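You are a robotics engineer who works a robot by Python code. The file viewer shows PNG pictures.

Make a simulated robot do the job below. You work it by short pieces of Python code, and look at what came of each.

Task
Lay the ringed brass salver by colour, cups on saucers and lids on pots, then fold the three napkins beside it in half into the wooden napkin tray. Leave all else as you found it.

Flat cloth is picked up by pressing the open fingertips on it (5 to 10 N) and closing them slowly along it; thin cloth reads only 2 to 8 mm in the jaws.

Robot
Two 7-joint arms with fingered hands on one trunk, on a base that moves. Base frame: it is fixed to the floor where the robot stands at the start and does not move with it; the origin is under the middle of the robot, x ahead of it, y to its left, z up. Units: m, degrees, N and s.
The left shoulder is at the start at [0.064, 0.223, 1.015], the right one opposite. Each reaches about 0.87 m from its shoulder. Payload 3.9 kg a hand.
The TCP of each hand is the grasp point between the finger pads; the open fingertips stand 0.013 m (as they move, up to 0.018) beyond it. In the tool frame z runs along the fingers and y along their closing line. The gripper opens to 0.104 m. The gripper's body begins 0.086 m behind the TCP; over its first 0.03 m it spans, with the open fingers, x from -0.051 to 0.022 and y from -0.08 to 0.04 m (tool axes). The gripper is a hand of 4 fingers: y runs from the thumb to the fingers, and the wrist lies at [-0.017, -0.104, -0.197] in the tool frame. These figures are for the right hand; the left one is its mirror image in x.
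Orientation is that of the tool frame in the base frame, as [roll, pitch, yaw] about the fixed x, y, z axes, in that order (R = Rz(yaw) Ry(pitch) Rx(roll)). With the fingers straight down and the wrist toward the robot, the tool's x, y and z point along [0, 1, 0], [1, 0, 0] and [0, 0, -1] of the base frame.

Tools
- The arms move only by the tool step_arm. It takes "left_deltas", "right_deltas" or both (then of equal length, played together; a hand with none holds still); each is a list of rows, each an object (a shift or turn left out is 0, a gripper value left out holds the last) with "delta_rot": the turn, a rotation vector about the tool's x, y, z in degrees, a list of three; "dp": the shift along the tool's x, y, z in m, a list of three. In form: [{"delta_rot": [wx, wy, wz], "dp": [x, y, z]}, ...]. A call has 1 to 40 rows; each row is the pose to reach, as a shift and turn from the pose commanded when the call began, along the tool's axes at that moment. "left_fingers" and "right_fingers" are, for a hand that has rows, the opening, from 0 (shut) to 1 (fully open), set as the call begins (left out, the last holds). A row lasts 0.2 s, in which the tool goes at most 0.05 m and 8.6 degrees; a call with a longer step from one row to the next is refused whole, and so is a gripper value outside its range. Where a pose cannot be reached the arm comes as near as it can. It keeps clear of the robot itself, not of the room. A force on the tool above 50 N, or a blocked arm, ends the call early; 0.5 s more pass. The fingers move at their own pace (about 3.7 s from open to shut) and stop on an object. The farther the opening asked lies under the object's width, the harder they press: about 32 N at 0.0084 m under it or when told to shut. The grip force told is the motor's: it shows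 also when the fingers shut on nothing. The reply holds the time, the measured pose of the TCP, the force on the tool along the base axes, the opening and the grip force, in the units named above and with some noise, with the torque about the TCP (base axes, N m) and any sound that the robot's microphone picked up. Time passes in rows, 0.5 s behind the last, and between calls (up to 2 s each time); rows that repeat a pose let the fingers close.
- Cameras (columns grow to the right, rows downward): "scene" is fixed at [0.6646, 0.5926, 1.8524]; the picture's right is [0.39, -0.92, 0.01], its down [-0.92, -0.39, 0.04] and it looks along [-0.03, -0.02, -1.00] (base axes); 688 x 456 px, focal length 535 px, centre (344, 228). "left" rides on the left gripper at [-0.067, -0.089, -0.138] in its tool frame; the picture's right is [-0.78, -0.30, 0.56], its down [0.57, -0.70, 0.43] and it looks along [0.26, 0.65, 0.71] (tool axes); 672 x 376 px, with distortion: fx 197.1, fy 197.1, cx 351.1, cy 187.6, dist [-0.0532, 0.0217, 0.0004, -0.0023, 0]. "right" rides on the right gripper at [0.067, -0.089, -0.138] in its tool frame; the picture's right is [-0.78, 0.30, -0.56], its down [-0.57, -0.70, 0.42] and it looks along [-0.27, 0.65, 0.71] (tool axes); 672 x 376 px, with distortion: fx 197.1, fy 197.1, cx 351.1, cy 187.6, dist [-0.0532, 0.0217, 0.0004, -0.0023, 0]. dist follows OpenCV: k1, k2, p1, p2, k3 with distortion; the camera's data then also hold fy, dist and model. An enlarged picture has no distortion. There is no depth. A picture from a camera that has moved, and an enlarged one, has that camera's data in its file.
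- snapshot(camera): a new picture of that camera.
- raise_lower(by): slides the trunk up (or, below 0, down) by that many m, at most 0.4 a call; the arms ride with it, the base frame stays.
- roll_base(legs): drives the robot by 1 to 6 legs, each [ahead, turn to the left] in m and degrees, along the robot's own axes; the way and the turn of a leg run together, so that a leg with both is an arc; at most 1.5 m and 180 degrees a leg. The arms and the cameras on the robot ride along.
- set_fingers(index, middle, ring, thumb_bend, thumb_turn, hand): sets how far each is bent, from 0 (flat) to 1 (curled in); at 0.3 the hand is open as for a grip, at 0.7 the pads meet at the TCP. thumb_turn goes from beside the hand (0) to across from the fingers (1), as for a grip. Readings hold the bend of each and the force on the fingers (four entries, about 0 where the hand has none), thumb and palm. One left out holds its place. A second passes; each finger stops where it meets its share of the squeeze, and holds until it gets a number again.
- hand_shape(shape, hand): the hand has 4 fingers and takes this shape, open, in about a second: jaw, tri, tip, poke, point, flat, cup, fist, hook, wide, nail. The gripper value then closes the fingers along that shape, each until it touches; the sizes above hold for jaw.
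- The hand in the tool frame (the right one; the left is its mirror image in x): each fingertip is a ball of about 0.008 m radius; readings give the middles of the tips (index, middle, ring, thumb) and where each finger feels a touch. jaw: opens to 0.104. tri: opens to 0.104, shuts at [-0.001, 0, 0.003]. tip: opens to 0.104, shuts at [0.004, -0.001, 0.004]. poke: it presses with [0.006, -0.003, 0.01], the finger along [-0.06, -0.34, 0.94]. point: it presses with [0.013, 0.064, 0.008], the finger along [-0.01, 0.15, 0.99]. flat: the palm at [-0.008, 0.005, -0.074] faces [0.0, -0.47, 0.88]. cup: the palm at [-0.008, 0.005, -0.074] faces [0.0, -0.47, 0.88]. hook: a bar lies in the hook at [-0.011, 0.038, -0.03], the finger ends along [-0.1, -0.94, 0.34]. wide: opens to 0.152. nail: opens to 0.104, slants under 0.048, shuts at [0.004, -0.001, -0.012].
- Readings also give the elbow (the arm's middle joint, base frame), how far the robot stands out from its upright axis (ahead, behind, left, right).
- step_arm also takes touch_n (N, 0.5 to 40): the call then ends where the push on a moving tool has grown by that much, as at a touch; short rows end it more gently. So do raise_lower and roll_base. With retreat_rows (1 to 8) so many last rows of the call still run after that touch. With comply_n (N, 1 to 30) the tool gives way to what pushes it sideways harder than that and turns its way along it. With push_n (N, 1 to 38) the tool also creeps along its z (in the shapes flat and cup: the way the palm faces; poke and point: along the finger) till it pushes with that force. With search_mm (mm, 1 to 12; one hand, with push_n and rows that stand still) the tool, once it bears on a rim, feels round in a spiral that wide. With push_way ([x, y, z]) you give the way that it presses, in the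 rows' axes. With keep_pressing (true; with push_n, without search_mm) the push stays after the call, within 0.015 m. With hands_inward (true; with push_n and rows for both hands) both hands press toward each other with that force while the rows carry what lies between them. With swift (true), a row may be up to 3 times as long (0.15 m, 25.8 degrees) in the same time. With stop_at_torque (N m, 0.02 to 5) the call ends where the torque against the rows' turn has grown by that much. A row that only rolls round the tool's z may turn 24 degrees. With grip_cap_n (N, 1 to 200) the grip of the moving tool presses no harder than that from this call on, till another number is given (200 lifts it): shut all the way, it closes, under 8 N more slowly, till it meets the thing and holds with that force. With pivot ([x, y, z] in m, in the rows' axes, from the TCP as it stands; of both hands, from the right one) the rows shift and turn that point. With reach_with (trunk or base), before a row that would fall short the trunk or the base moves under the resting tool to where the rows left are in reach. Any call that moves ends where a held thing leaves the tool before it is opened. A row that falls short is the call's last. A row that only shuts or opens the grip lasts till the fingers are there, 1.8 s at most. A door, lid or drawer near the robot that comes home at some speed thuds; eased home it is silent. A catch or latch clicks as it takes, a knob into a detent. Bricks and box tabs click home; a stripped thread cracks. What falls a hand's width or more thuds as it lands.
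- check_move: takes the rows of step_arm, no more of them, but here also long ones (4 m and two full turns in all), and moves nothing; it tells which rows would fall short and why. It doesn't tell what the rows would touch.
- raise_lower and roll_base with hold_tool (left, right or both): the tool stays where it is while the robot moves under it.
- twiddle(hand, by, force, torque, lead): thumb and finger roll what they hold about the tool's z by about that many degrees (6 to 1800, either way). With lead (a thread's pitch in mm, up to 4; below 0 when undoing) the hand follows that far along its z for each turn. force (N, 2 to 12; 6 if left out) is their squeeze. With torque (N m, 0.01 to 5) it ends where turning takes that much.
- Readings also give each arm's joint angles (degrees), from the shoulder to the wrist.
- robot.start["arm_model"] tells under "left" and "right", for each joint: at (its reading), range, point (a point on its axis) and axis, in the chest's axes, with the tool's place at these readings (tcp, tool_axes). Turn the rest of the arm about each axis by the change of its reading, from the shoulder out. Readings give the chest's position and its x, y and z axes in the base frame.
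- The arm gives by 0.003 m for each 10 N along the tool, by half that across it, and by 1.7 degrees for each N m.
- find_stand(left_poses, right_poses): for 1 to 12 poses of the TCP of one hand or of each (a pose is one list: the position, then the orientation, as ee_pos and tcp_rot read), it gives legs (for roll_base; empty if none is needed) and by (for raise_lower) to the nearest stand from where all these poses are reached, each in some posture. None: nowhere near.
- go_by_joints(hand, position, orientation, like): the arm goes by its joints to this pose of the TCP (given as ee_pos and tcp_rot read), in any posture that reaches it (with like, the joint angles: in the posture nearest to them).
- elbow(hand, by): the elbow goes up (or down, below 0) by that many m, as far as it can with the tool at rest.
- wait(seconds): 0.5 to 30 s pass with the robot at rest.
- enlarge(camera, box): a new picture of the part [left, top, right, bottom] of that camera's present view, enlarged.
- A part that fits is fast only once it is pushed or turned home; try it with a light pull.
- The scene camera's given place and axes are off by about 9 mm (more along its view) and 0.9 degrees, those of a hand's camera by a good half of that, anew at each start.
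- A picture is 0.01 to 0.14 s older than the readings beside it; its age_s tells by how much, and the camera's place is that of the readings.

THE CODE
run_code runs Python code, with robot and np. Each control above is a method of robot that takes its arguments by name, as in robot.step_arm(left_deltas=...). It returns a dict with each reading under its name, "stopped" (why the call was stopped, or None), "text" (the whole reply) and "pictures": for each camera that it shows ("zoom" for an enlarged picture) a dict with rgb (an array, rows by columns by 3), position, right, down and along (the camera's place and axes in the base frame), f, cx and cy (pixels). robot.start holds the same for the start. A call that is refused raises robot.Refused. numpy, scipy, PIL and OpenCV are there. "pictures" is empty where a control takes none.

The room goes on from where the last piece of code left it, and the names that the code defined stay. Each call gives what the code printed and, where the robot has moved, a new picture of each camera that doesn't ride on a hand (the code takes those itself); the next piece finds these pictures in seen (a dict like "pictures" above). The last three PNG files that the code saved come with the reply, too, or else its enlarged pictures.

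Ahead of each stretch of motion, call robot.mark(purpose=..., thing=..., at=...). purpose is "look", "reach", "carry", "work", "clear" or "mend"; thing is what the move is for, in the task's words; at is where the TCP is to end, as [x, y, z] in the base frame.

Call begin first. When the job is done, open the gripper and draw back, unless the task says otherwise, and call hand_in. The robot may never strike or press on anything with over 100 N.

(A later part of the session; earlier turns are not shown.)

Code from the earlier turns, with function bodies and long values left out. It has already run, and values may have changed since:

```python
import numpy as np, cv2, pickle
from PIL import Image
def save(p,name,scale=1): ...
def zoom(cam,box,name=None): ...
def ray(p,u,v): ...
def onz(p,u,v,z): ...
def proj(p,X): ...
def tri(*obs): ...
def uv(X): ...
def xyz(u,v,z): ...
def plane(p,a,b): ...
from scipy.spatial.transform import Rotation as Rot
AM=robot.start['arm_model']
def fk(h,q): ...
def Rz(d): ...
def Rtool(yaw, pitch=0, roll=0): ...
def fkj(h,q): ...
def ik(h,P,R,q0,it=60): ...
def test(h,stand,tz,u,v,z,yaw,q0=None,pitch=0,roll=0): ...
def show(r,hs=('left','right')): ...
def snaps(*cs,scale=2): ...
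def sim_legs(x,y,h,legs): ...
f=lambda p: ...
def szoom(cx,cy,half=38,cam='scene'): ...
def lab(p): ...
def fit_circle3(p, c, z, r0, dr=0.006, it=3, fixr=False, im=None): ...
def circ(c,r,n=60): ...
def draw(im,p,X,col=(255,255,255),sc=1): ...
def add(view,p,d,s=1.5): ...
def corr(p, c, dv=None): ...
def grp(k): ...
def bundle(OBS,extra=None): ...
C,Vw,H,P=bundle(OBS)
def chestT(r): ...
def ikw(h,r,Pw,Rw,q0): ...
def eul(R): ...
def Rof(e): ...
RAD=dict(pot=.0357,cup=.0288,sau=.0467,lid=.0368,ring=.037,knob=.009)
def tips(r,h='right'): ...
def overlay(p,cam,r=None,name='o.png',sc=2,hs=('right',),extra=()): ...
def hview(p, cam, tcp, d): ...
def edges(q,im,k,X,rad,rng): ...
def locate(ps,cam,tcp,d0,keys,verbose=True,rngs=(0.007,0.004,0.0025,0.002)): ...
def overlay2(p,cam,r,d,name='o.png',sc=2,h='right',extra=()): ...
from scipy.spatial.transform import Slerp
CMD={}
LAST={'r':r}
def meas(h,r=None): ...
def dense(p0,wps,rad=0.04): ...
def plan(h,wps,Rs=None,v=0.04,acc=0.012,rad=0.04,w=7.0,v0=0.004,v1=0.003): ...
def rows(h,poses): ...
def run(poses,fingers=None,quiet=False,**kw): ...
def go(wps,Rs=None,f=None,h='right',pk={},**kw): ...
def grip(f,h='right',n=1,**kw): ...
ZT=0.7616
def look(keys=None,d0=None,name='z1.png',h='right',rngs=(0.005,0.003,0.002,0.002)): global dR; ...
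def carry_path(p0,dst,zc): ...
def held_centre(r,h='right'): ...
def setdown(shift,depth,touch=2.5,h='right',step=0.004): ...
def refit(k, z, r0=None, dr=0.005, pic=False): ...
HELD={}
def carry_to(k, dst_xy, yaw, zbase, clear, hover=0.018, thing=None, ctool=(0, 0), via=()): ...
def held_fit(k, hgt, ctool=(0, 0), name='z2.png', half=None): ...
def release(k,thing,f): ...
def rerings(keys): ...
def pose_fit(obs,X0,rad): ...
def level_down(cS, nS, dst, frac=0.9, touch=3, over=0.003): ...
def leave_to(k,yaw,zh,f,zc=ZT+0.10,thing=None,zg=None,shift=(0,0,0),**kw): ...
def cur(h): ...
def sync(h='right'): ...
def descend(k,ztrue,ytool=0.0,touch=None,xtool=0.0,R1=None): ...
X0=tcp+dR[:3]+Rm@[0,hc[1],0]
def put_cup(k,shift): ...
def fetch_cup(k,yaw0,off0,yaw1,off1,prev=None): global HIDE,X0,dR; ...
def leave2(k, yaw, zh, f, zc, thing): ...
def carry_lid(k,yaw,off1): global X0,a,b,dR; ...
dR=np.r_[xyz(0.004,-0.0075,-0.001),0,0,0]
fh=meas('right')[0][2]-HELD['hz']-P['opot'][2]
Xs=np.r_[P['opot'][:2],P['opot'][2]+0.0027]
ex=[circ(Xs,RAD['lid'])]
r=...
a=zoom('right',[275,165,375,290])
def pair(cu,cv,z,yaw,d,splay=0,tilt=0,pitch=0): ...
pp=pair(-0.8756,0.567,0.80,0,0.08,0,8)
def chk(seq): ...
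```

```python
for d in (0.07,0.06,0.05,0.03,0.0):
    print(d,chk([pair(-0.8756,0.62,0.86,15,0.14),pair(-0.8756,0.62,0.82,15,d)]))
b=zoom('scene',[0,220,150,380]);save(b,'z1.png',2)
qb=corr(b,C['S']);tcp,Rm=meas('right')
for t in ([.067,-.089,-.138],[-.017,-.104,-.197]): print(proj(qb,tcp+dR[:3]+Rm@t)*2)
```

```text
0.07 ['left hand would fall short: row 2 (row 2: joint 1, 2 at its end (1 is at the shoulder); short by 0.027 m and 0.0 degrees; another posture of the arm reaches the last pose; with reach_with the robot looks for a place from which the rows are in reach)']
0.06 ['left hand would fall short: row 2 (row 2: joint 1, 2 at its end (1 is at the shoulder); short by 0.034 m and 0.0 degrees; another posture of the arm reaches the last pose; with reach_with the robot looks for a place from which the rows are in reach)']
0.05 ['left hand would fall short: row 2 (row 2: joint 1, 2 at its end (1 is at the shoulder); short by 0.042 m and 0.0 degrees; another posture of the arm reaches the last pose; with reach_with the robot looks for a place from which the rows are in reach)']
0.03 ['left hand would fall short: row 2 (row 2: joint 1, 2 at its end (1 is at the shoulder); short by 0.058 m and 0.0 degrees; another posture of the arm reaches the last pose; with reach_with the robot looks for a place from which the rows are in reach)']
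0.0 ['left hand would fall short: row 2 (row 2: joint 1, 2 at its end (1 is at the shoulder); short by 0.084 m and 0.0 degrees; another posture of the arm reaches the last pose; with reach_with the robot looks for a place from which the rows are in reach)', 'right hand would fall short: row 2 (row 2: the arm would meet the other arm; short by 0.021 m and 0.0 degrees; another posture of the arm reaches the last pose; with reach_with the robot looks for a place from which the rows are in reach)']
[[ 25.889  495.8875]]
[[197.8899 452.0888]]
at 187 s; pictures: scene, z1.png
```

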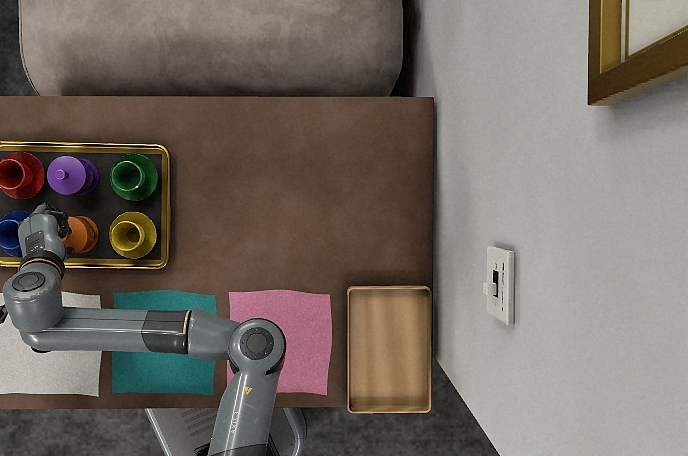

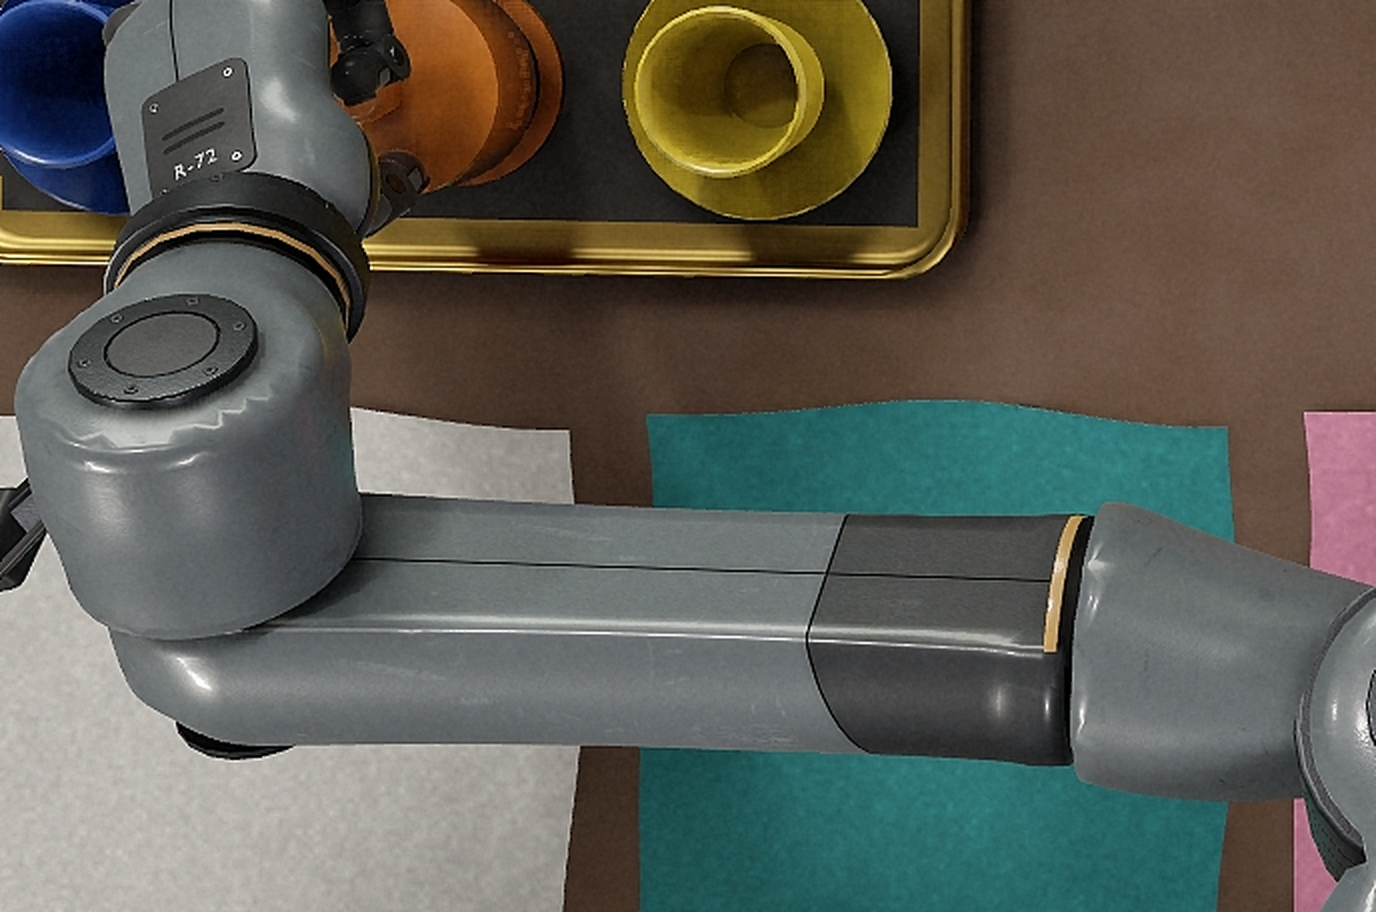

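```python
def best(h,stand,tz,pose):
    cu,cv,hd=stand;Rb=Rz(23+hd);c=xyz(cu,cv,1.0137+tz);rg=np.array(AM[h]['range']);out=[]
    for q0 in ([20,50,-20,100,30,-70,40],[-10,60,30,120,70,-70,10],[50,30,-55,100,20,-80,60]):
        q,e,pts=ik(h,Rb.T@(pose[0]-c),Rb.T@pose[1],q0,it=45)
        if e<1e-3 and q[5]<0: out.append((np.minimum(q-rg[:,0],rg[:,1]-q).min(),q,uv(Rb@pts[3]+c)))
    return max(out,key=lambda o:o[0]) if out else (-1,np.zeros(7),np.zeros(3))
def ev(name,stand,tz,*a):
    pp=pair(*a,0.08,6,5);s=name.ljust(10)+str(stand)
    for h in pp:
        m,q,el=best(h,stand,tz,pp[h]);s+=f' | {h[0]} m={m:.0f} q={q.round(0).astype(int)} el={el.round(2)}'
    print(s)
for tz in (0.12,0.22):
    print('tz',tz)
    for cu,cv in [(-0.6326,0.205),(-0.575,0.07)]:
        ev('white',(cu,cv,23),tz,-0.8756,0.567,0.78,0)
        ev('white up',(cu,cv,23),tz,-0.8756,0.567,0.90,0)
        ev('teal',(cu,cv,0),tz,-0.64,0.567,0.78,0)
        ev('teal up',(cu,cv,0),tz,-0.64,0.567,0.90,0)
        ev('pink0',(cu,cv,-30),tz,-0.405,0.566,0.78,0)
        ev('pink90',(cu,cv,-50),tz,-0.405,0.566,0.78,-90)
        ev('pink90up',(cu,cv,-50),tz,-0.405,0.566,0.90,-90)
        ev('tray',(cu,cv,-50),tz,-0.15,0.558,0.785,-90)
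```

```text
tz 0.12
white     (-0.6326, 0.205, 23) | l m=13 q=[ -1  47 -27 131  34 -64  20] el=[-1.06  0.12  0.93] | r m=16 q=[  5  13 -61 120 -26 -99  76] el=[-0.43  0.41  0.85]
white up  (-0.6326, 0.205, 23) | l m=3 q=[  8  50 -16 141  47 -81  25] el=[-1.09  0.16  0.95] | r m=-1 q=[0 0 0 0 0 0 0] el=[0. 0. 0.]
teal      (-0.6326, 0.205, 0) | l m=4 q=[-15  31 -46 140 -13 -78  46] el=[-0.98  0.22  0.88] | r m=5 q=[-13  30 -49 139 -14 -79  48] el=[-0.29  0.23  0.87]
teal up   (-0.6326, 0.205, 0) | l m=-1 q=[0 0 0 0 0 0 0] el=[0. 0. 0.] | r m=-1 q=[0 0 0 0 0 0 0] el=[0. 0. 0.]
pink0     (-0.6326, 0.205, -30) | l m=18 q=[ -5  16 -55 126 -31 -97  74] el=[-0.84  0.4   0.85] | r m=17 q=[ 10  43 -38 127  32 -66  21] el=[-0.21  0.13  0.92]
pink90    (-0.6326, 0.205, -50) | l m=17 q=[ -1  52 -19 127  57 -63  -6] el=[-0.85  0.61  0.95] | r m=10 q=[  -5   -8  -65  105  -47 -105   85] el=[-0.49  0.12  0.85]
pink90up  (-0.6326, 0.205, -50) | l m=8 q=[  6  60  -8 136  71 -73   3] el=[-0.84  0.65  0.99] | r m=0 q=[  -7  -23  -65  111  -60 -113   66] el=[-0.53  0.18  0.88]
tray      (-0.6326, 0.205, -50) | l m=59 q=[ 53  36 -58  83  64 -50   7] el=[-0.6   0.66  1.01] | r m=18 q=[ 30  33 -54 110   6 -97  96] el=[-0.23  0.09  0.92]
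white     (-0.575, 0.07, 23) | l m=42 q=[ 26  42 -34 102  46 -60  14] el=[-1.02  0.12  0.95] | r m=25 q=[ 36  23 -61 103   5 -90  88] el=[-0.41  0.43  0.92]
white up  (-0.575, 0.07, 23) | l m=34 q=[ 33  46 -26 110  54 -74  18] el=[-1.04  0.14  0.98] | r m=15 q=[  57   34  -64  115   29 -100   98] el=[-0.41  0.5   1.02]
teal      (-0.575, 0.07, 0) | l m=19 q=[  6  40 -34 125  14 -72  46] el=[-0.97  0.19  0.9 ] | r m=28 q=[ 20  27 -52 116   4 -80  59] el=[-0.25  0.26  0.89]
teal up   (-0.575, 0.07, 0) | l m=9 q=[ 15  40 -25 135  26 -91  46] el=[-0.97  0.24  0.92] | r m=17 q=[ 34  32 -48 127  19 -96  64] el=[-0.24  0.33  0.94]
pink0     (-0.575, 0.07, -30) | l m=18 q=[  2  33 -37 126  -6 -88  71] el=[-0.84  0.34  0.88] | r m=42 q=[ 33  26 -50 102  31 -65  28] el=[-0.18  0.14  0.92]
pink90    (-0.575, 0.07, -50) | l m=35 q=[  0  57  -5 109  79 -66 -29] el=[-0.8   0.49  0.97] | r m=3 q=[  36  -17  -74   76   -6 -112  115] el=[-0.35  0.14  0.92]
pink90up  (-0.575, 0.07, -50) | l m=28 q=[  7  91 -10 116 108 -53 -23] el=[-0.82  0.53  1.14] | r m=4 q=[  90   -1  -82   97   60 -111  148] el=[-0.23  0.22  1.12]
tray      (-0.575, 0.07, -50) | l m=64 q=[ 53  44 -52  72  83 -51 -18] el=[-0.57  0.55  1.03] | r m=19 q=[ 37   2 -50  80  -7 -96  91] el=[-0.25  0.09  0.91]
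tz 0.22
white     (-0.6326, 0.205, 23) | l m=27 q=[ -4  39 -32 117  27 -53  13] el=[-1.02  0.12  1.  ] | r m=33 q=[ -2  13 -60 106 -30 -82  81] el=[-0.42  0.38  0.95]
white up  (-0.6326, 0.205, 23) | l m=11 q=[  1  49 -26 133  36 -66  22] el=[-1.07  0.13  1.03] | r m=14 q=[   5   11  -60  122  -27 -101   73] el=[-0.45  0.4   0.95]
teal      (-0.6326, 0.205, 0) | l m=20 q=[-23  24 -44 124 -18 -59  44] el=[-0.95  0.18  0.98] | r m=21 q=[-21  24 -46 123 -20 -61  46] el=[-0.32  0.18  0.97]
teal up   (-0.6326, 0.205, 0) | l m=1 q=[-13  31 -46 143 -12 -82  47] el=[-0.99  0.23  0.98] | r m=2 q=[-11  30 -49 142 -13 -83  48] el=[-0.29  0.24  0.97]
pink0     (-0.6326, 0.205, -30) | l m=32 q=[-10  17 -55 112 -33 -81  81] el=[-0.86  0.38  0.95] | r m=31 q=[  4  35 -41 113  25 -54  14] el=[-0.25  0.12  0.99]
pink90    (-0.6326, 0.205, -50) | l m=30 q=[ -3  44 -25 114  51 -54 -15] el=[-0.84  0.58  1.02] | r m=21 q=[ -4  -2 -66  94 -41 -94  98] el=[-0.46  0.1   0.95]
pink90up  (-0.6326, 0.205, -50) | l m=15 q=[  0  53 -17 129  59 -65  -4] el=[-0.85  0.61  1.05] | r m=9 q=[  -6  -10  -65  106  -49 -106   82] el=[-0.5   0.13  0.95]
tray      (-0.6326, 0.205, -50) | l m=52 q=[ 52  29 -67  69  67 -37   2] el=[-0.58  0.64  1.09] | r m=33 q=[ 15  18 -46  94 -14 -82  87] el=[-0.32  0.09  0.97]
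white     (-0.575, 0.07, 23) | l m=55 q=[ 23  36 -38  89  42 -49   8] el=[-0.99  0.12  1.02] | r m=38 q=[ 31  20 -66  89  -1 -77  93] el=[-0.41  0.4   1.  ]
white up  (-0.575, 0.07, 23) | l m=40 q=[ 27  43 -33 104  47 -63  15] el=[-1.03  0.12  1.05] | r m=22 q=[ 38  24 -60 105   8 -93  88] el=[-0.41  0.43  1.03]
teal      (-0.575, 0.07, 0) | l m=33 q=[  0  32 -36 111   5 -58  42] el=[-0.94  0.16  0.98] | r m=42 q=[ 11  21 -52 102  -5 -65  57] el=[-0.27  0.22  0.97]
teal up   (-0.575, 0.07, 0) | l m=17 q=[  7  40 -33 127  16 -75  46] el=[-0.97  0.2   1.01] | r m=25 q=[ 21  28 -51 119   6 -83  59] el=[-0.25  0.27  0.99]
pink0     (-0.575, 0.07, -30) | l m=33 q=[ -5  25 -37 111 -16 -72  71] el=[-0.83  0.29  0.96] | r m=53 q=[ 39  30 -68  90  29 -45  39] el=[-0.16  0.14  1.04]
pink90    (-0.575, 0.07, -50) | l m=47 q=[  2  50 -13  97  75 -58 -38] el=[-0.78  0.47  1.04] | r m=8 q=[ 41 -15 -87  65   7 -99 128] el=[-0.33  0.14  1.02]
pink90up  (-0.575, 0.07, -50) | l m=33 q=[  1  58  -3 111  80 -67 -27] el=[-0.8   0.49  1.08] | r m=0 q=[  38  -18  -73   78   -6 -115  114] el=[-0.34  0.14  1.02]
tray      (-0.575, 0.07, -50) | l m=52 q=[ 53  35 -60  54  91 -42 -31] el=[-0.54  0.53  1.11] | r m=29 q=[ 40   6 -64  69   1 -84 104] el=[-0.24  0.09  1.02]
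at 187 s; pictures: none, as the robot has not moved
```

```python
for hd in (-35,-42):
    ev('pink0',(-0.58,0.08,hd),0.21,-0.405,0.566,0.78,0);ev('pink0up',(-0.58,0.08,hd),0.21,-0.405,0.566,0.89,0)
    ev('mid',(-0.58,0.08,hd),0.21,-0.33,0.56,0.89,-50);ev('trayin',(-0.58,0.08,hd),0.21,-0.26,0.558,0.87,-90);ev('tray',(-0.58,0.08,hd),0.21,-0.15,0.558,0.785,-90)
robot.mark(purpose='clear',thing='orange lid',at=(cur('right')[0]+[0,0,0.09]).tolist())
r=robot.raise_lower(by=0.09);LAST['r']=r;CMD.clear();print(r['stopped'])
HIDE={'yring','pring','bring','gring','rring','oring','ppot','opot'}
a=zoom('right',[180,130,420,340]);save(a,'z1.png',2)
robot.mark(purpose='reach',thing='white napkin',at=xyz(-0.793,0.566,0.78).tolist())
r=robot.roll_base(legs=[[-0.135,0]]);LAST['r']=r;show(r);print(uv(r['chest position']))
a=zoom('right',[230,90,400,230]);save(a,'z2.png',2)
P['olid'],ql=refit('olid',P['olid'][2],dr=0.004);print('   off pot',uv(P['olid']-P['opot'])[:2])
```

```text
pink0     (-0.58, 0.08, -35) | l m=28 q=[-11  27 -34 116 -17 -74  72] el=[-0.84  0.3   0.96] | r m=50 q=[ 42  27 -69  89  32 -46  36] el=[-0.17  0.14  1.03]
pink0up   (-0.58, 0.08, -35) | l m=12 q=[ -3  34 -33 132  -7 -92  71] el=[-0.84  0.36  0.97] | r m=42 q=[ 37  23 -52 102  33 -67  27] el=[-0.18  0.14  1.02]
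mid       (-0.58, 0.08, -35) | l m=28 q=[ 18  43 -32 116  35 -66  29] el=[-0.81  0.46  1.02] | r m=25 q=[ 33  29 -60 114   7 -90  82] el=[-0.17  0.1   1.01]
trayin    (-0.58, 0.08, -35) | l m=62 q=[ 54  39 -57  80  83 -52 -20] el=[-0.68  0.54  1.11] | r m=9 q=[  16   -1  -43   96  -29 -106   89] el=[-0.33  0.11  0.95]
tray      (-0.58, 0.08, -35) | l m=-1 q=[0 0 0 0 0 0 0] el=[0. 0. 0.] | r m=25 q=[ 20  15 -43  87 -13 -90  97] el=[-0.25  0.09  0.97]
pink0     (-0.58, 0.08, -42) | l m=24 q=[-19  26 -27 120 -19 -72  72] el=[-0.83  0.3   0.97] | r m=41 q=[ 47  18 -73  82  36 -44  32] el=[-0.19  0.13  1.04]
pink0up   (-0.58, 0.08, -42) | l m=7 q=[-13  36 -25 137  -8 -91  72] el=[-0.84  0.36  0.98] | r m=45 q=[ 51  22 -64  96  41 -59  32] el=[-0.16  0.13  1.06]
mid       (-0.58, 0.08, -42) | l m=23 q=[  8  49 -24 121  35 -65  30] el=[-0.81  0.47  1.03] | r m=27 q=[ 38  22 -64 108   8 -88  80] el=[-0.19  0.09  1.02]
trayin    (-0.58, 0.08, -42) | l m=56 q=[ 47  50 -54  88  82 -51 -16] el=[-0.69  0.56  1.12] | r m=10 q=[  22   -2  -50   91  -23 -105   93] el=[-0.32  0.11  0.96]
tray      (-0.58, 0.08, -42) | l m=35 q=[ 61  18 -60  37  92 -45 -38] el=[-0.52  0.5   1.11] | r m=28 q=[ 26   9 -48  79 -12 -87  96] el=[-0.26  0.09  0.97]
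None
stopped None t 190.4 base [-0.1525, 0.563, 46.0] chest [-0.1496, 0.5667, 1.221]
left uvz [-1.1686  0.2187  1.1672] rot [-179.4, -0.3, 135.7] F [0.1, 0.3, 0.2] w 0.1037 grip 0.0 ff [0.0, 0.0, 0.0, 0.0, 0.0, 0.0] 
   q [-18.3, 59.6, 60.9, 131.7, 82.5, -102.6, 11.3] elbow [-1.03 -0.09  1.1 ]
right uvz [-0.7552  0.6761  0.9319] rot [-179.8, -0.1, 138.0] F [-0.1, 0.5, -0.3] w 0.0435 grip 0.0 ff [0.0, 0.0, 0.0, 0.1, 0.0, 0.0] 
   q [44.6, 39.0, -53.6, 105.0, 26.4, -78.5, 63.0] elbow [-0.36  0.49  1.07]
[-0.5801  0.0837  1.221 ]
olid scene [-0.8014  0.7928  0.8215] 0.0369 1.0
   off pot [ 0.0008 -0.0005]
at 190 s; pictures: scene, z1.png, z2.png
```

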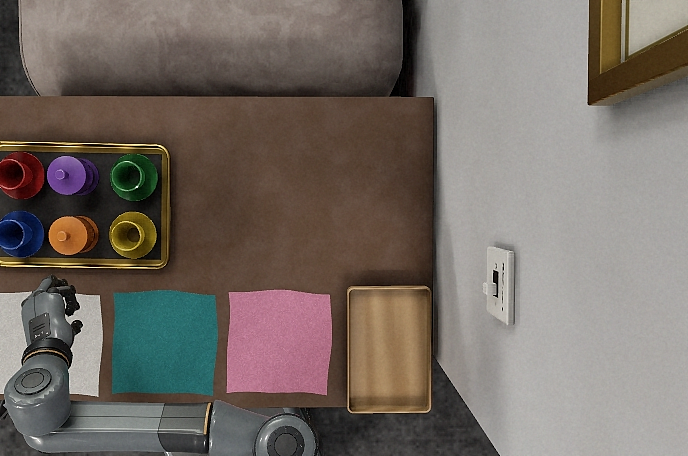

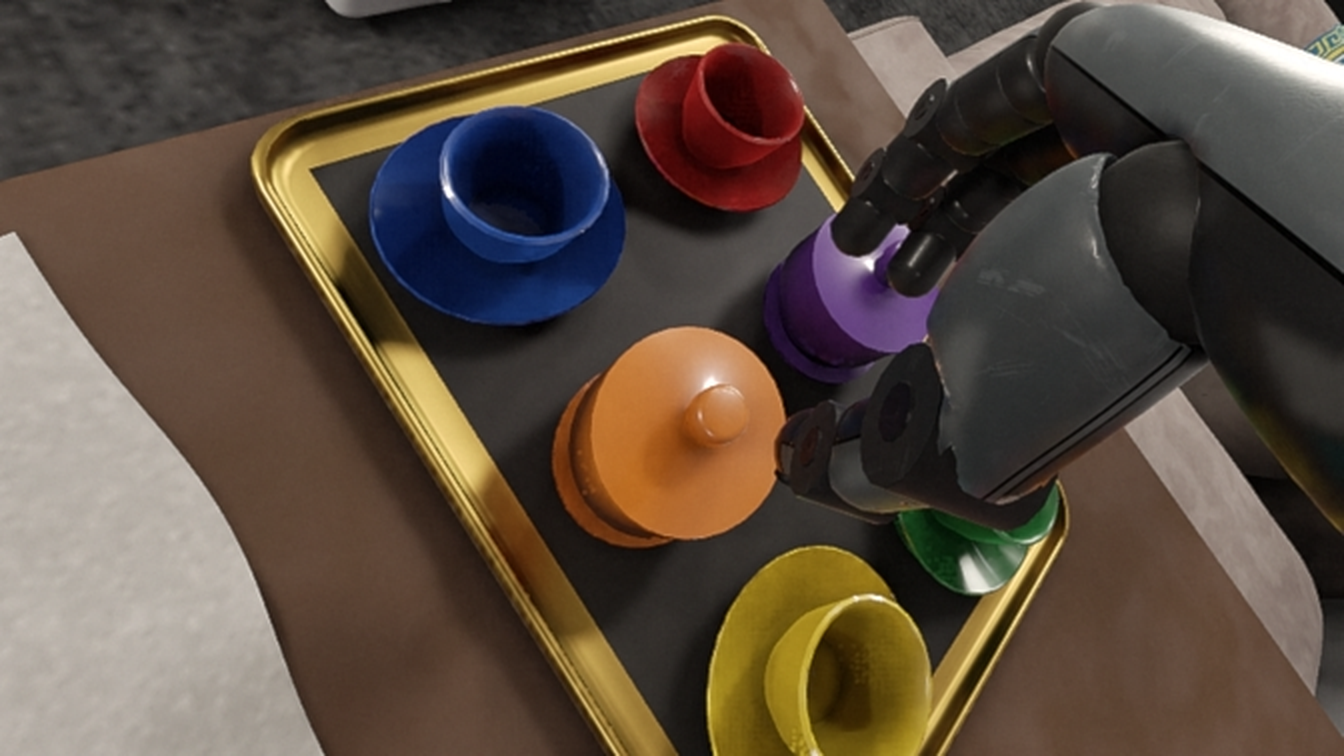

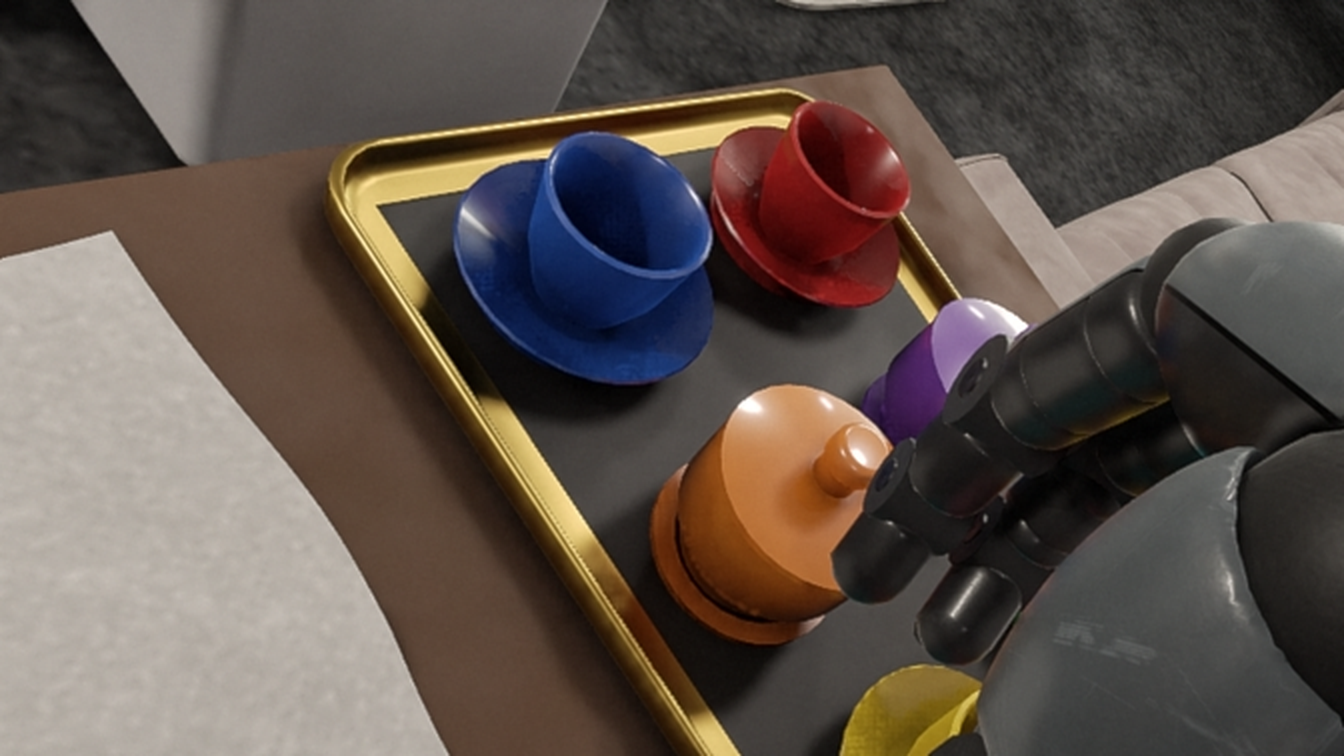

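```python
def resample(h,ps,n):
    if len(ps)==n: return ps
    p0,R0_=cur(h);Pp=np.array([p0]+[p for p,_ in ps]);Rr=Rot.from_matrix([R0_]+[R for _,R in ps]);t=np.arange(len(Pp));ts=np.linspace(0,len(ps),n+1)[1:]
    return list(zip(np.stack([np.interp(ts,t,Pp[:,j]) for j in range(3)],1),Slerp(t,Rr)(ts).as_matrix()))
def both(seq,**pk):
    pl={h:plan(h,[s[h][0] for s in seq],[s[h][1] for s in seq],**pk) for h in ('left','right')}
    n=max(len(v) for v in pl.values());return {h:resample(h,pl[h],n) for h in pl}
def chkp(poses):
    t=robot.check_move(**{h+'_deltas':rows(h,ps) for h,ps in poses.items()})['text'];o=[l[:300] for l in t.split('\n') if 'fingertips' not in l];print(o);return o==['every row is in reach']
OFF={'right':xyz(0.004,-0.005,0),'left':xyz(0,0,0)}
DD,SP,TI=0.083,7,3
def npair(cu,cv,z,yaw,d=DD):
    pp=pair(cu,cv,z,yaw,d,SP,TI);return {h:(p-OFF[h],R) for h,(p,R) in pp.items()}
WC=(-0.8756,0.568)
r=robot.hand_shape(shape='tri',hand='left');LAST['r']=r;CMD.clear()
poses=both([npair(*WC,0.87,-1.7,0.095),npair(*WC,0.805,-1.7)],v=0.04)
if chkp(poses):
    r=run(poses,{'left':0.58,'right':0.58});print(r['left_fingertips'],r['right_fingertips'])
    L4,R4=snaps('left','right')
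```

```text
['every row is in reach']
stopped None t 195.4 base [-0.1524, 0.563, 46.0] chest [-0.152, 0.5648, 1.2208]
left uvz [-0.9593  0.5703  0.804 ] rot [179.9, 3.0, 104.1] F [-0.3, -0.2, -0.1] w 0.0589 grip 0.0 ff [0.1, 0.0, 0.1, 0.0, 0.0, 0.0] 
   q [23.9, 41.6, -39.2, 96.3, 44.1, -51.5, 10.0] elbow [-1.02  0.12  1.02]
right uvz [-0.7976  0.5709  0.8048] rot [-180.0, -3.0, 118.6] F [0.0, 0.3, -0.1] w 0.0598 grip 0.0 ff [0.0, 0.1, 0.0, 0.0, 0.1, 0.0] 
   q [35.6, 22.4, -67.7, 95.3, 3.7, -84.8, 93.5] elbow [-0.41  0.43  1.  ]
  >> ["left joints allow a turn about the tool's z of: [100.0, -30.0]", "right joints allow a turn about the tool's z of: [60.0, -90.0]"]
[[-0.0104, 0.0385, 0.0044], [0.0114, 0.0378, 0.0031], [0.03, -0.0078, -0.0538], [0.0001, -0.0385, 0.0026]] [[0.0098, 0.0371, 0.0035], [-0.0116, 0.037, 0.0042], [-0.0301, -0.0072, -0.0542], [0.0002, -0.0391, 0.0034]]
at 195 s; pictures: scene, left.png, right.png
```

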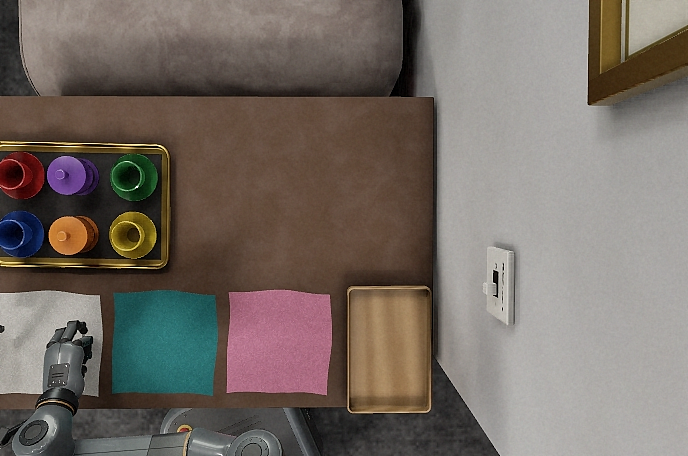

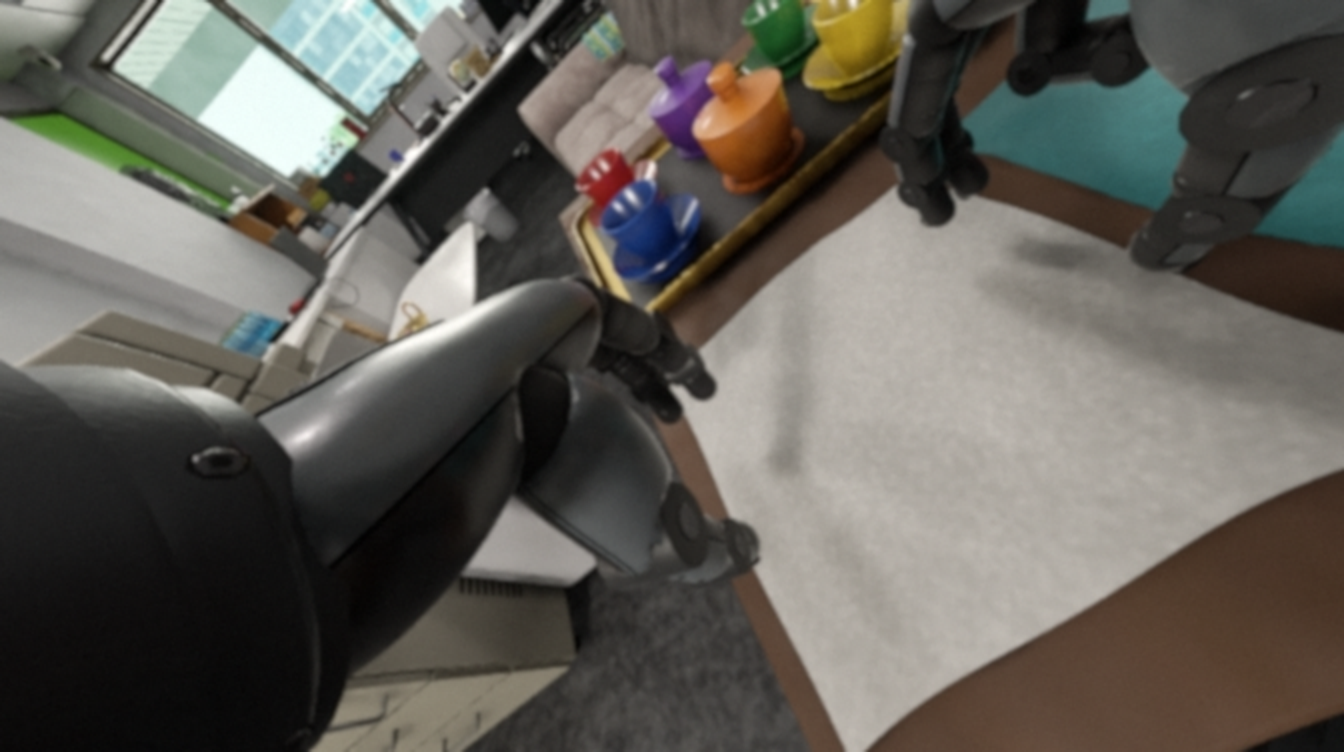

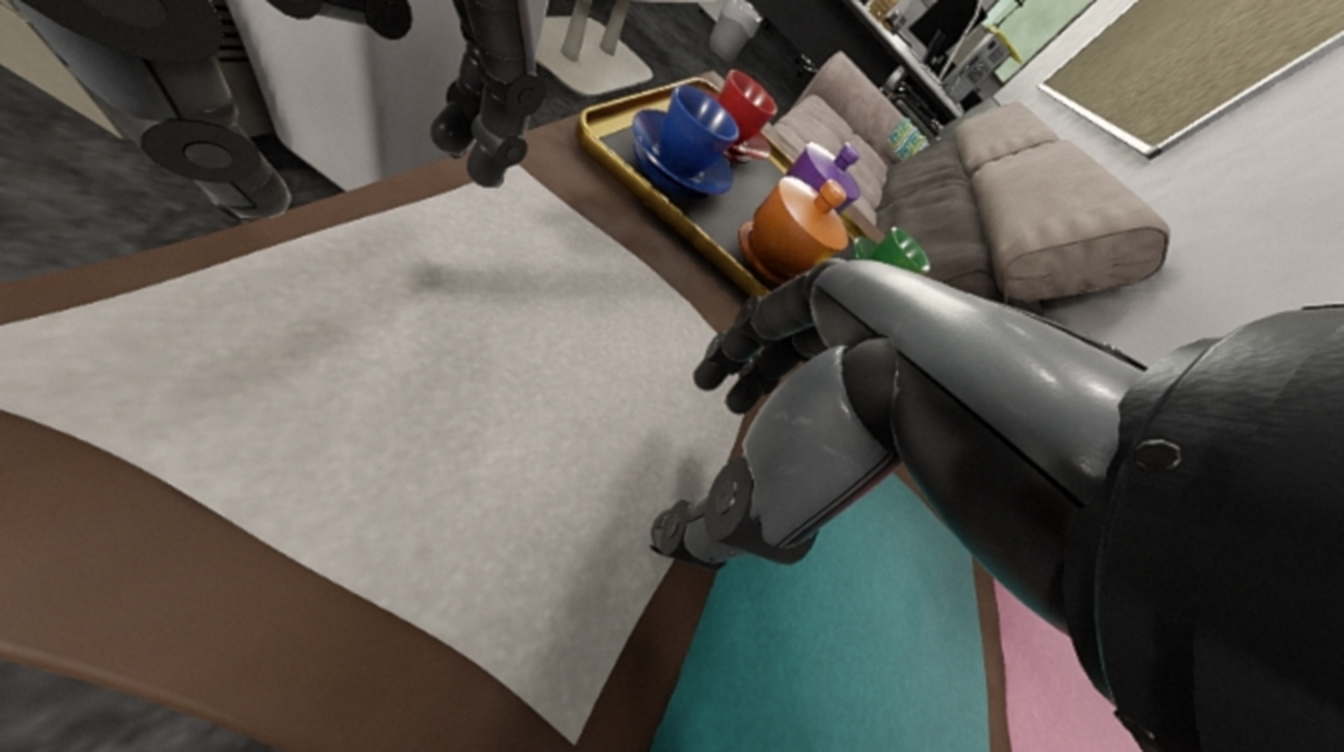

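```python
def outline(k,box):
    p=zoom('scene',box);q=corr(p,C['S']);l_=lab(p)
    cpx=proj(q,(P[k+'TL']+P[k+'BR']+P[k+'TR']+P[k+'BL'])/4 if k+'BR' in P else (P[k+'TR']+P[k+'BL'])/2)[0].astype(int)
    ref=l_[cpx[1]-15:cpx[1]+15,cpx[0]-15:cpx[0]+15].mean((0,1));m=(np.linalg.norm((l_-ref)[...,1:],axis=2)<16).astype(np.uint8)
    m=cv2.morphologyEx(m,cv2.MORPH_OPEN,np.ones((3,3)));n,lb=cv2.connectedComponents(m);m=(lb==lb[cpx[1],cpx[0]]).astype(np.uint8)
    ct=max(cv2.findContours(m,cv2.RETR_EXTERNAL,cv2.CHAIN_APPROX_NONE)[0],key=len)[::4,0]
    X=np.array([onz(q,a_+.5,b_+.5,0.7635) for a_,b_ in ct]);M=cv2.moments(m,True)
    c=onz(q,M['m10']/M['m00']+.5,M['m01']/M['m00']+.5,0.7635);return X,c
OT,ct_=outline('t',[105,280,225,405]);OP,cp_=outline('p',[220,280,340,405]);print(uv(ct_),uv(cp_))
print([uv((P['w'+k]-P['t'+k])) for k in ('TL','TR','BL','BR')])
dW=np.mean([P['w'+k]-P['t'+k] for k in ('TL','TR','BL','BR')],0);OW=OT+dW;cw_=ct_+dW;print(uv(cw_))
T_=np.array([uv(x) for x in OT])-uv(ct_)
for uu in (-0.09,-0.083,-0.04,0,0.04,0.083,0.09):
    m=abs(T_[:,0]-uu)<0.003;print(uu,T_[m,1].max().round(4),T_[m,1].min().round(4),((T_[m,1].max()+T_[m,1].min())/2).round(4))
for vv in (-0.038,0,0.038):
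    m=abs(T_[:,1]-vv)<0.003;print('v',vv,T_[m,0].max().round(4),T_[m,0].min().round(4))
dR=np.r_[xyz(0.004,-0.005,-0.001),0,0,0];dL=np.zeros(6)
def ov_full(p,cam,h,d,name,extra,pts=()):
    q=hview(p,cam,meas(h)[0],d);im=cv2.resize(p['rgb'],None,fx=2,fy=2,interpolation=cv2.INTER_CUBIC)
    for X in extra:
        X=X[(X-q['position'])@q['along']>0.04];draw(im,q,X,(255,0,0),2)
    for t in pts:
        px=proj(q,t)[0]*2;cv2.circle(im,(int(px[0]),int(px[1])),int(0.008*q['f']*2/((t-q['position'])@q['along'])),(0,255,255),1,cv2.LINE_AA)
    Image.fromarray(im).save(name)
cr=[circ(P[k],RAD[k[1:]]) for k in ('bsau','olid','bcup')]
R4z=zoom('right',[120,20,440,376]);L4z=zoom('left',[280,20,600,376])
ov_full(R4z,'R','right',dR,'z1.png',[OW]+cr,list(tips(r,'left')+dL[:3])+list(tips(r,'right')+dR[:3]))
ov_full(L4z,'L','left',dL,'z2.png',[OW]+cr,list(tips(r,'left')+dL[:3])+list(tips(r,'right')+dR[:3]))
b=zoom('scene',[0,290,115,366]);overlay(b,'S',None,'z3.png',extra=[OW]+[circ(t,0.008) for t in list(tips(r,'left')+dL[:3])+list(tips(r,'right')+dR[:3])])
```

```text
[-0.6388  0.5694  0.7635] [-0.404   0.569   0.7635]
[array([-0.2362,  0.0015,  0.    ]), array([-0.2353,  0.0008,  0.    ]), array([-0.2344, -0.0007,  0.    ]), array([-0.2345, -0.0004,  0.    ])]
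[-0.8739  0.5697  0.7635]
-0.09 0.103 -0.1027 0.0002
-0.083 0.103 -0.1027 0.0001
-0.04 0.1056 -0.1042 0.0007
0 0.1082 -0.1045 0.0018
0.04 0.1046 -0.1042 0.0002
0.083 0.0987 -0.1086 -0.0049
0.09 0.0981 -0.1098 -0.0058
v -0.038 0.1041 -0.1073
v 0 0.1084 -0.1049
v 0.038 0.1088 -0.1014
at 195 s; pictures: z1.png, z2.png, z3.png
```

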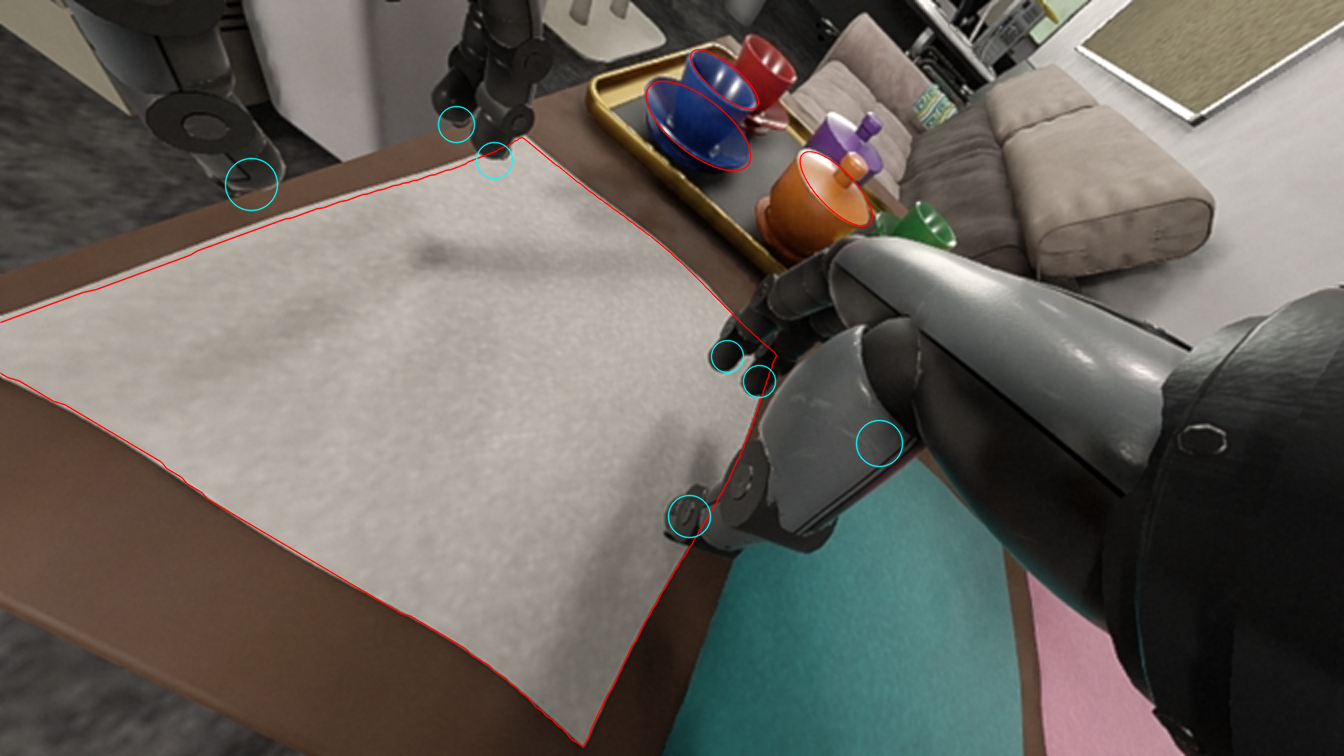

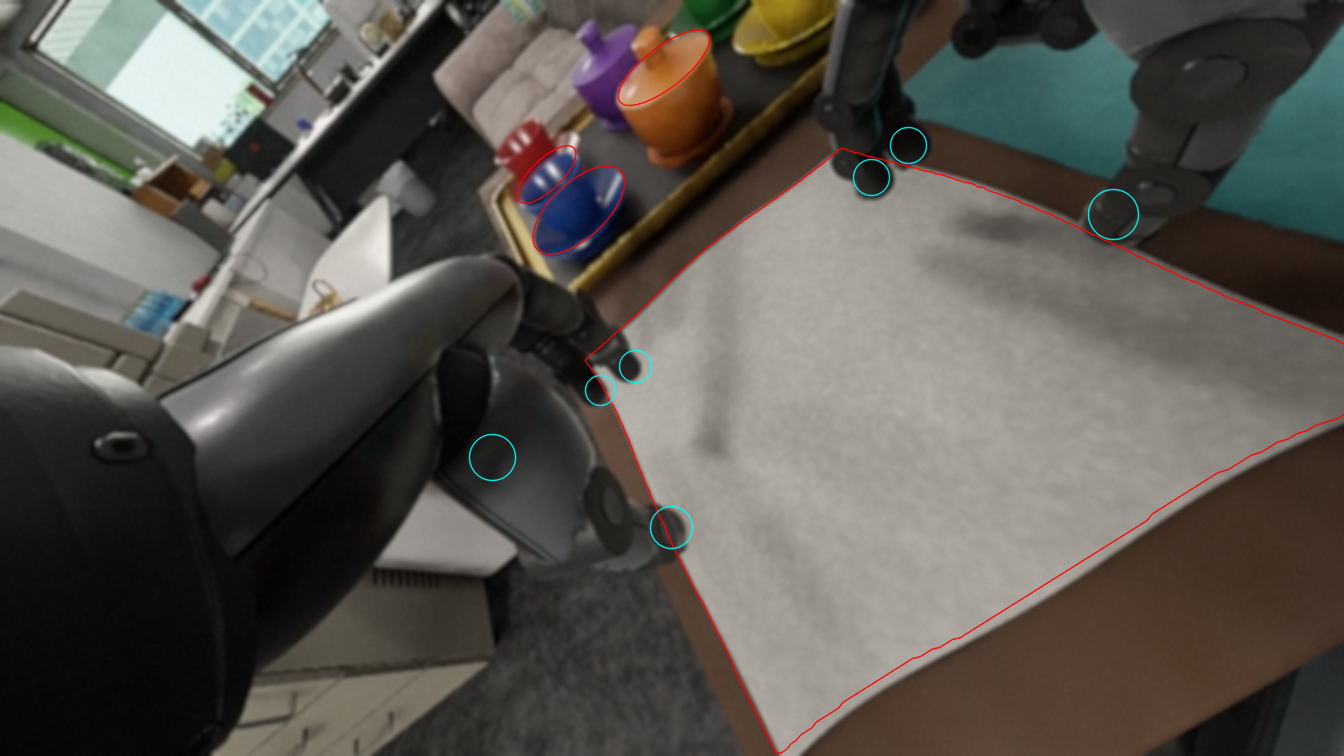

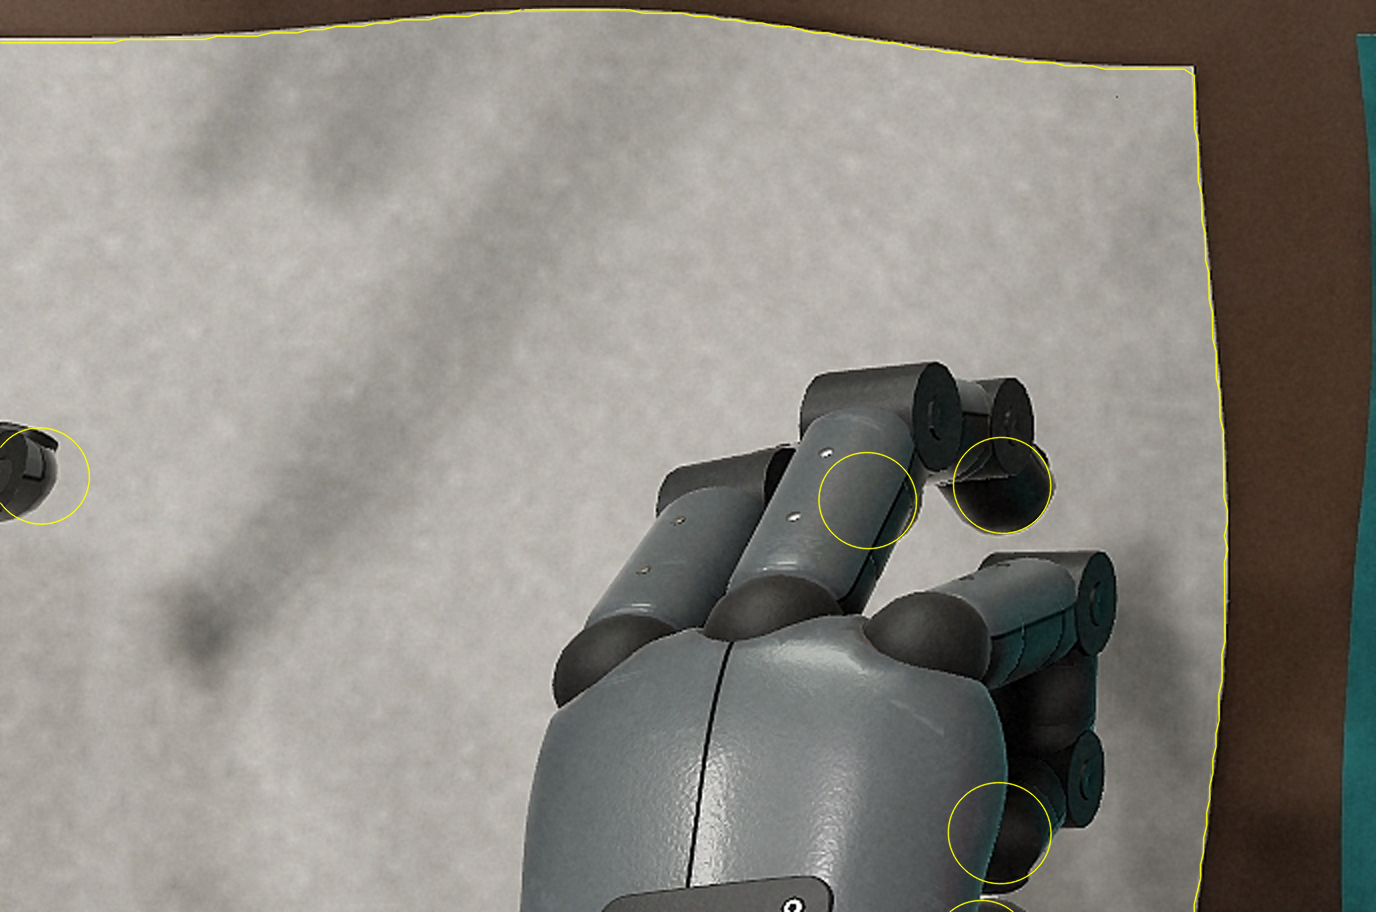

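```python
qR=hview(R4z,'R',meas('right')[0],dR)
X,e=tri((qR,494/2,139/2),(corr(b,C['S']),9/2,473/2));print(uv(X-tips(r,'left')[0]),e)
for px,i in (((451,103),1),((252,165),3)):
    o,d=ray(qR,px[0]/2,px[1]/2);t=tips(r,'left')[i];print(uv(o+d*((t-o)@d)-t),uv(d))
```

```text
[-0.0017  0.002   0.0077] [0.0013, 0.0013]
[-0.0045  0.0018  0.0061] [-0.5467  0.6071 -0.5767]
[-0.0026  0.0034  0.0041] [-0.6417  0.3356 -0.6896]
at 195 s; pictures: none, as the robot has not moved
```

```python
OFF={'right':xyz(0.004,-0.005,-0.004),'left':xyz(-0.0035,0.002,0.003)}
WC=(-0.873,0.5673)
ZC=0.7635+0.012   # true TCP height with the tips on the cloth
poses=both([npair(*WC,ZC+0.018,-1.7),npair(*WC,ZC+0.003,-1.7)],v=0.012,acc=0.006,rad=0.006)
r=run(poses)
r=run({h:[cur(h)]*4 for h in ('left','right')},push_n=7)
for h in ('left','right'): print(r[h+'_fingertips'],r.get(h+'_touch'),r[h+'_ft_torque'])
```

```text
stopped None t 196.6 base [-0.1524, 0.563, 46.0] chest [-0.1518, 0.5646, 1.221]
left uvz [-0.952   0.5674  0.7752] rot [179.9, 3.0, 104.1] F [-0.3, -0.2, 0.0] w 0.0589 grip 0.0 ff [0.0, 0.0, 0.1, 0.0, 0.1, 0.0] 
   q [22.6, 39.5, -40.8, 93.2, 41.9, -48.3, 9.6] elbow [-1.01  0.12  1.01]
right uvz [-0.7949  0.5704  0.7821] rot [-180.0, -3.1, 118.6] F [-0.1, 0.3, 0.1] w 0.0598 grip 0.0 ff [0.1, 0.0, 0.0, 0.0, 0.0, 0.0] 
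   q [35.1, 22.5, -69.6, 92.7, 2.9, -81.8, 95.4] elbow [-0.41  0.43  1.  ]
  >> ["left joints allow a turn about the tool's z of: [90.0, -20.0]", "right joints allow a turn about the tool's z of: [50.0, -80.0]"]
stopped None t 197.9 base [-0.1524, 0.563, 46.0] chest [-0.1532, 0.5631, 1.2212]
left uvz [-0.9522  0.5683  0.7705] rot [179.5, 2.8, 104.2] F [-1.1, 0.5, 7.9] w 0.0598 grip 0.0 ff [0.0, 0.0, 0.0, 0.1, 0.0, 0.0] 
   q [22.6, 38.9, -41.1, 92.1, 41.4, -47.2, 9.2] elbow [-1.01  0.12  1.01]
right uvz [-0.7947  0.5699  0.7778] rot [179.4, -3.0, 118.5] F [0.3, -0.2, 6.0] w 0.0605 grip 0.0 ff [0.0, 0.0, 0.1, 0.0, 0.0, 0.0] 
   q [34.9, 22.0, -70.1, 91.6, 1.9, -81.1, 95.9] elbow [-0.41  0.43  1.  ]
  >> ["left joints allow a turn about the tool's z of: [90.0, -20.0]", "right joints allow a turn about the tool's z of: [50.0, -80.0]"]
[[-0.0104, 0.0385, 0.0044], [0.011, 0.0375, 0.0039], [0.03, -0.0078, -0.0538], [0.0001, -0.0395, 0.0031]] None [0.08, -0.08, 0.06]
[[0.0098, 0.0371, 0.0035], [-0.0113, 0.0373, 0.0038], [-0.0301, -0.0072, -0.0542], [0.0002, -0.0391, 0.0034]] None [-0.03, -0.25, -0.06]
at 198 s; pictures: scene
```

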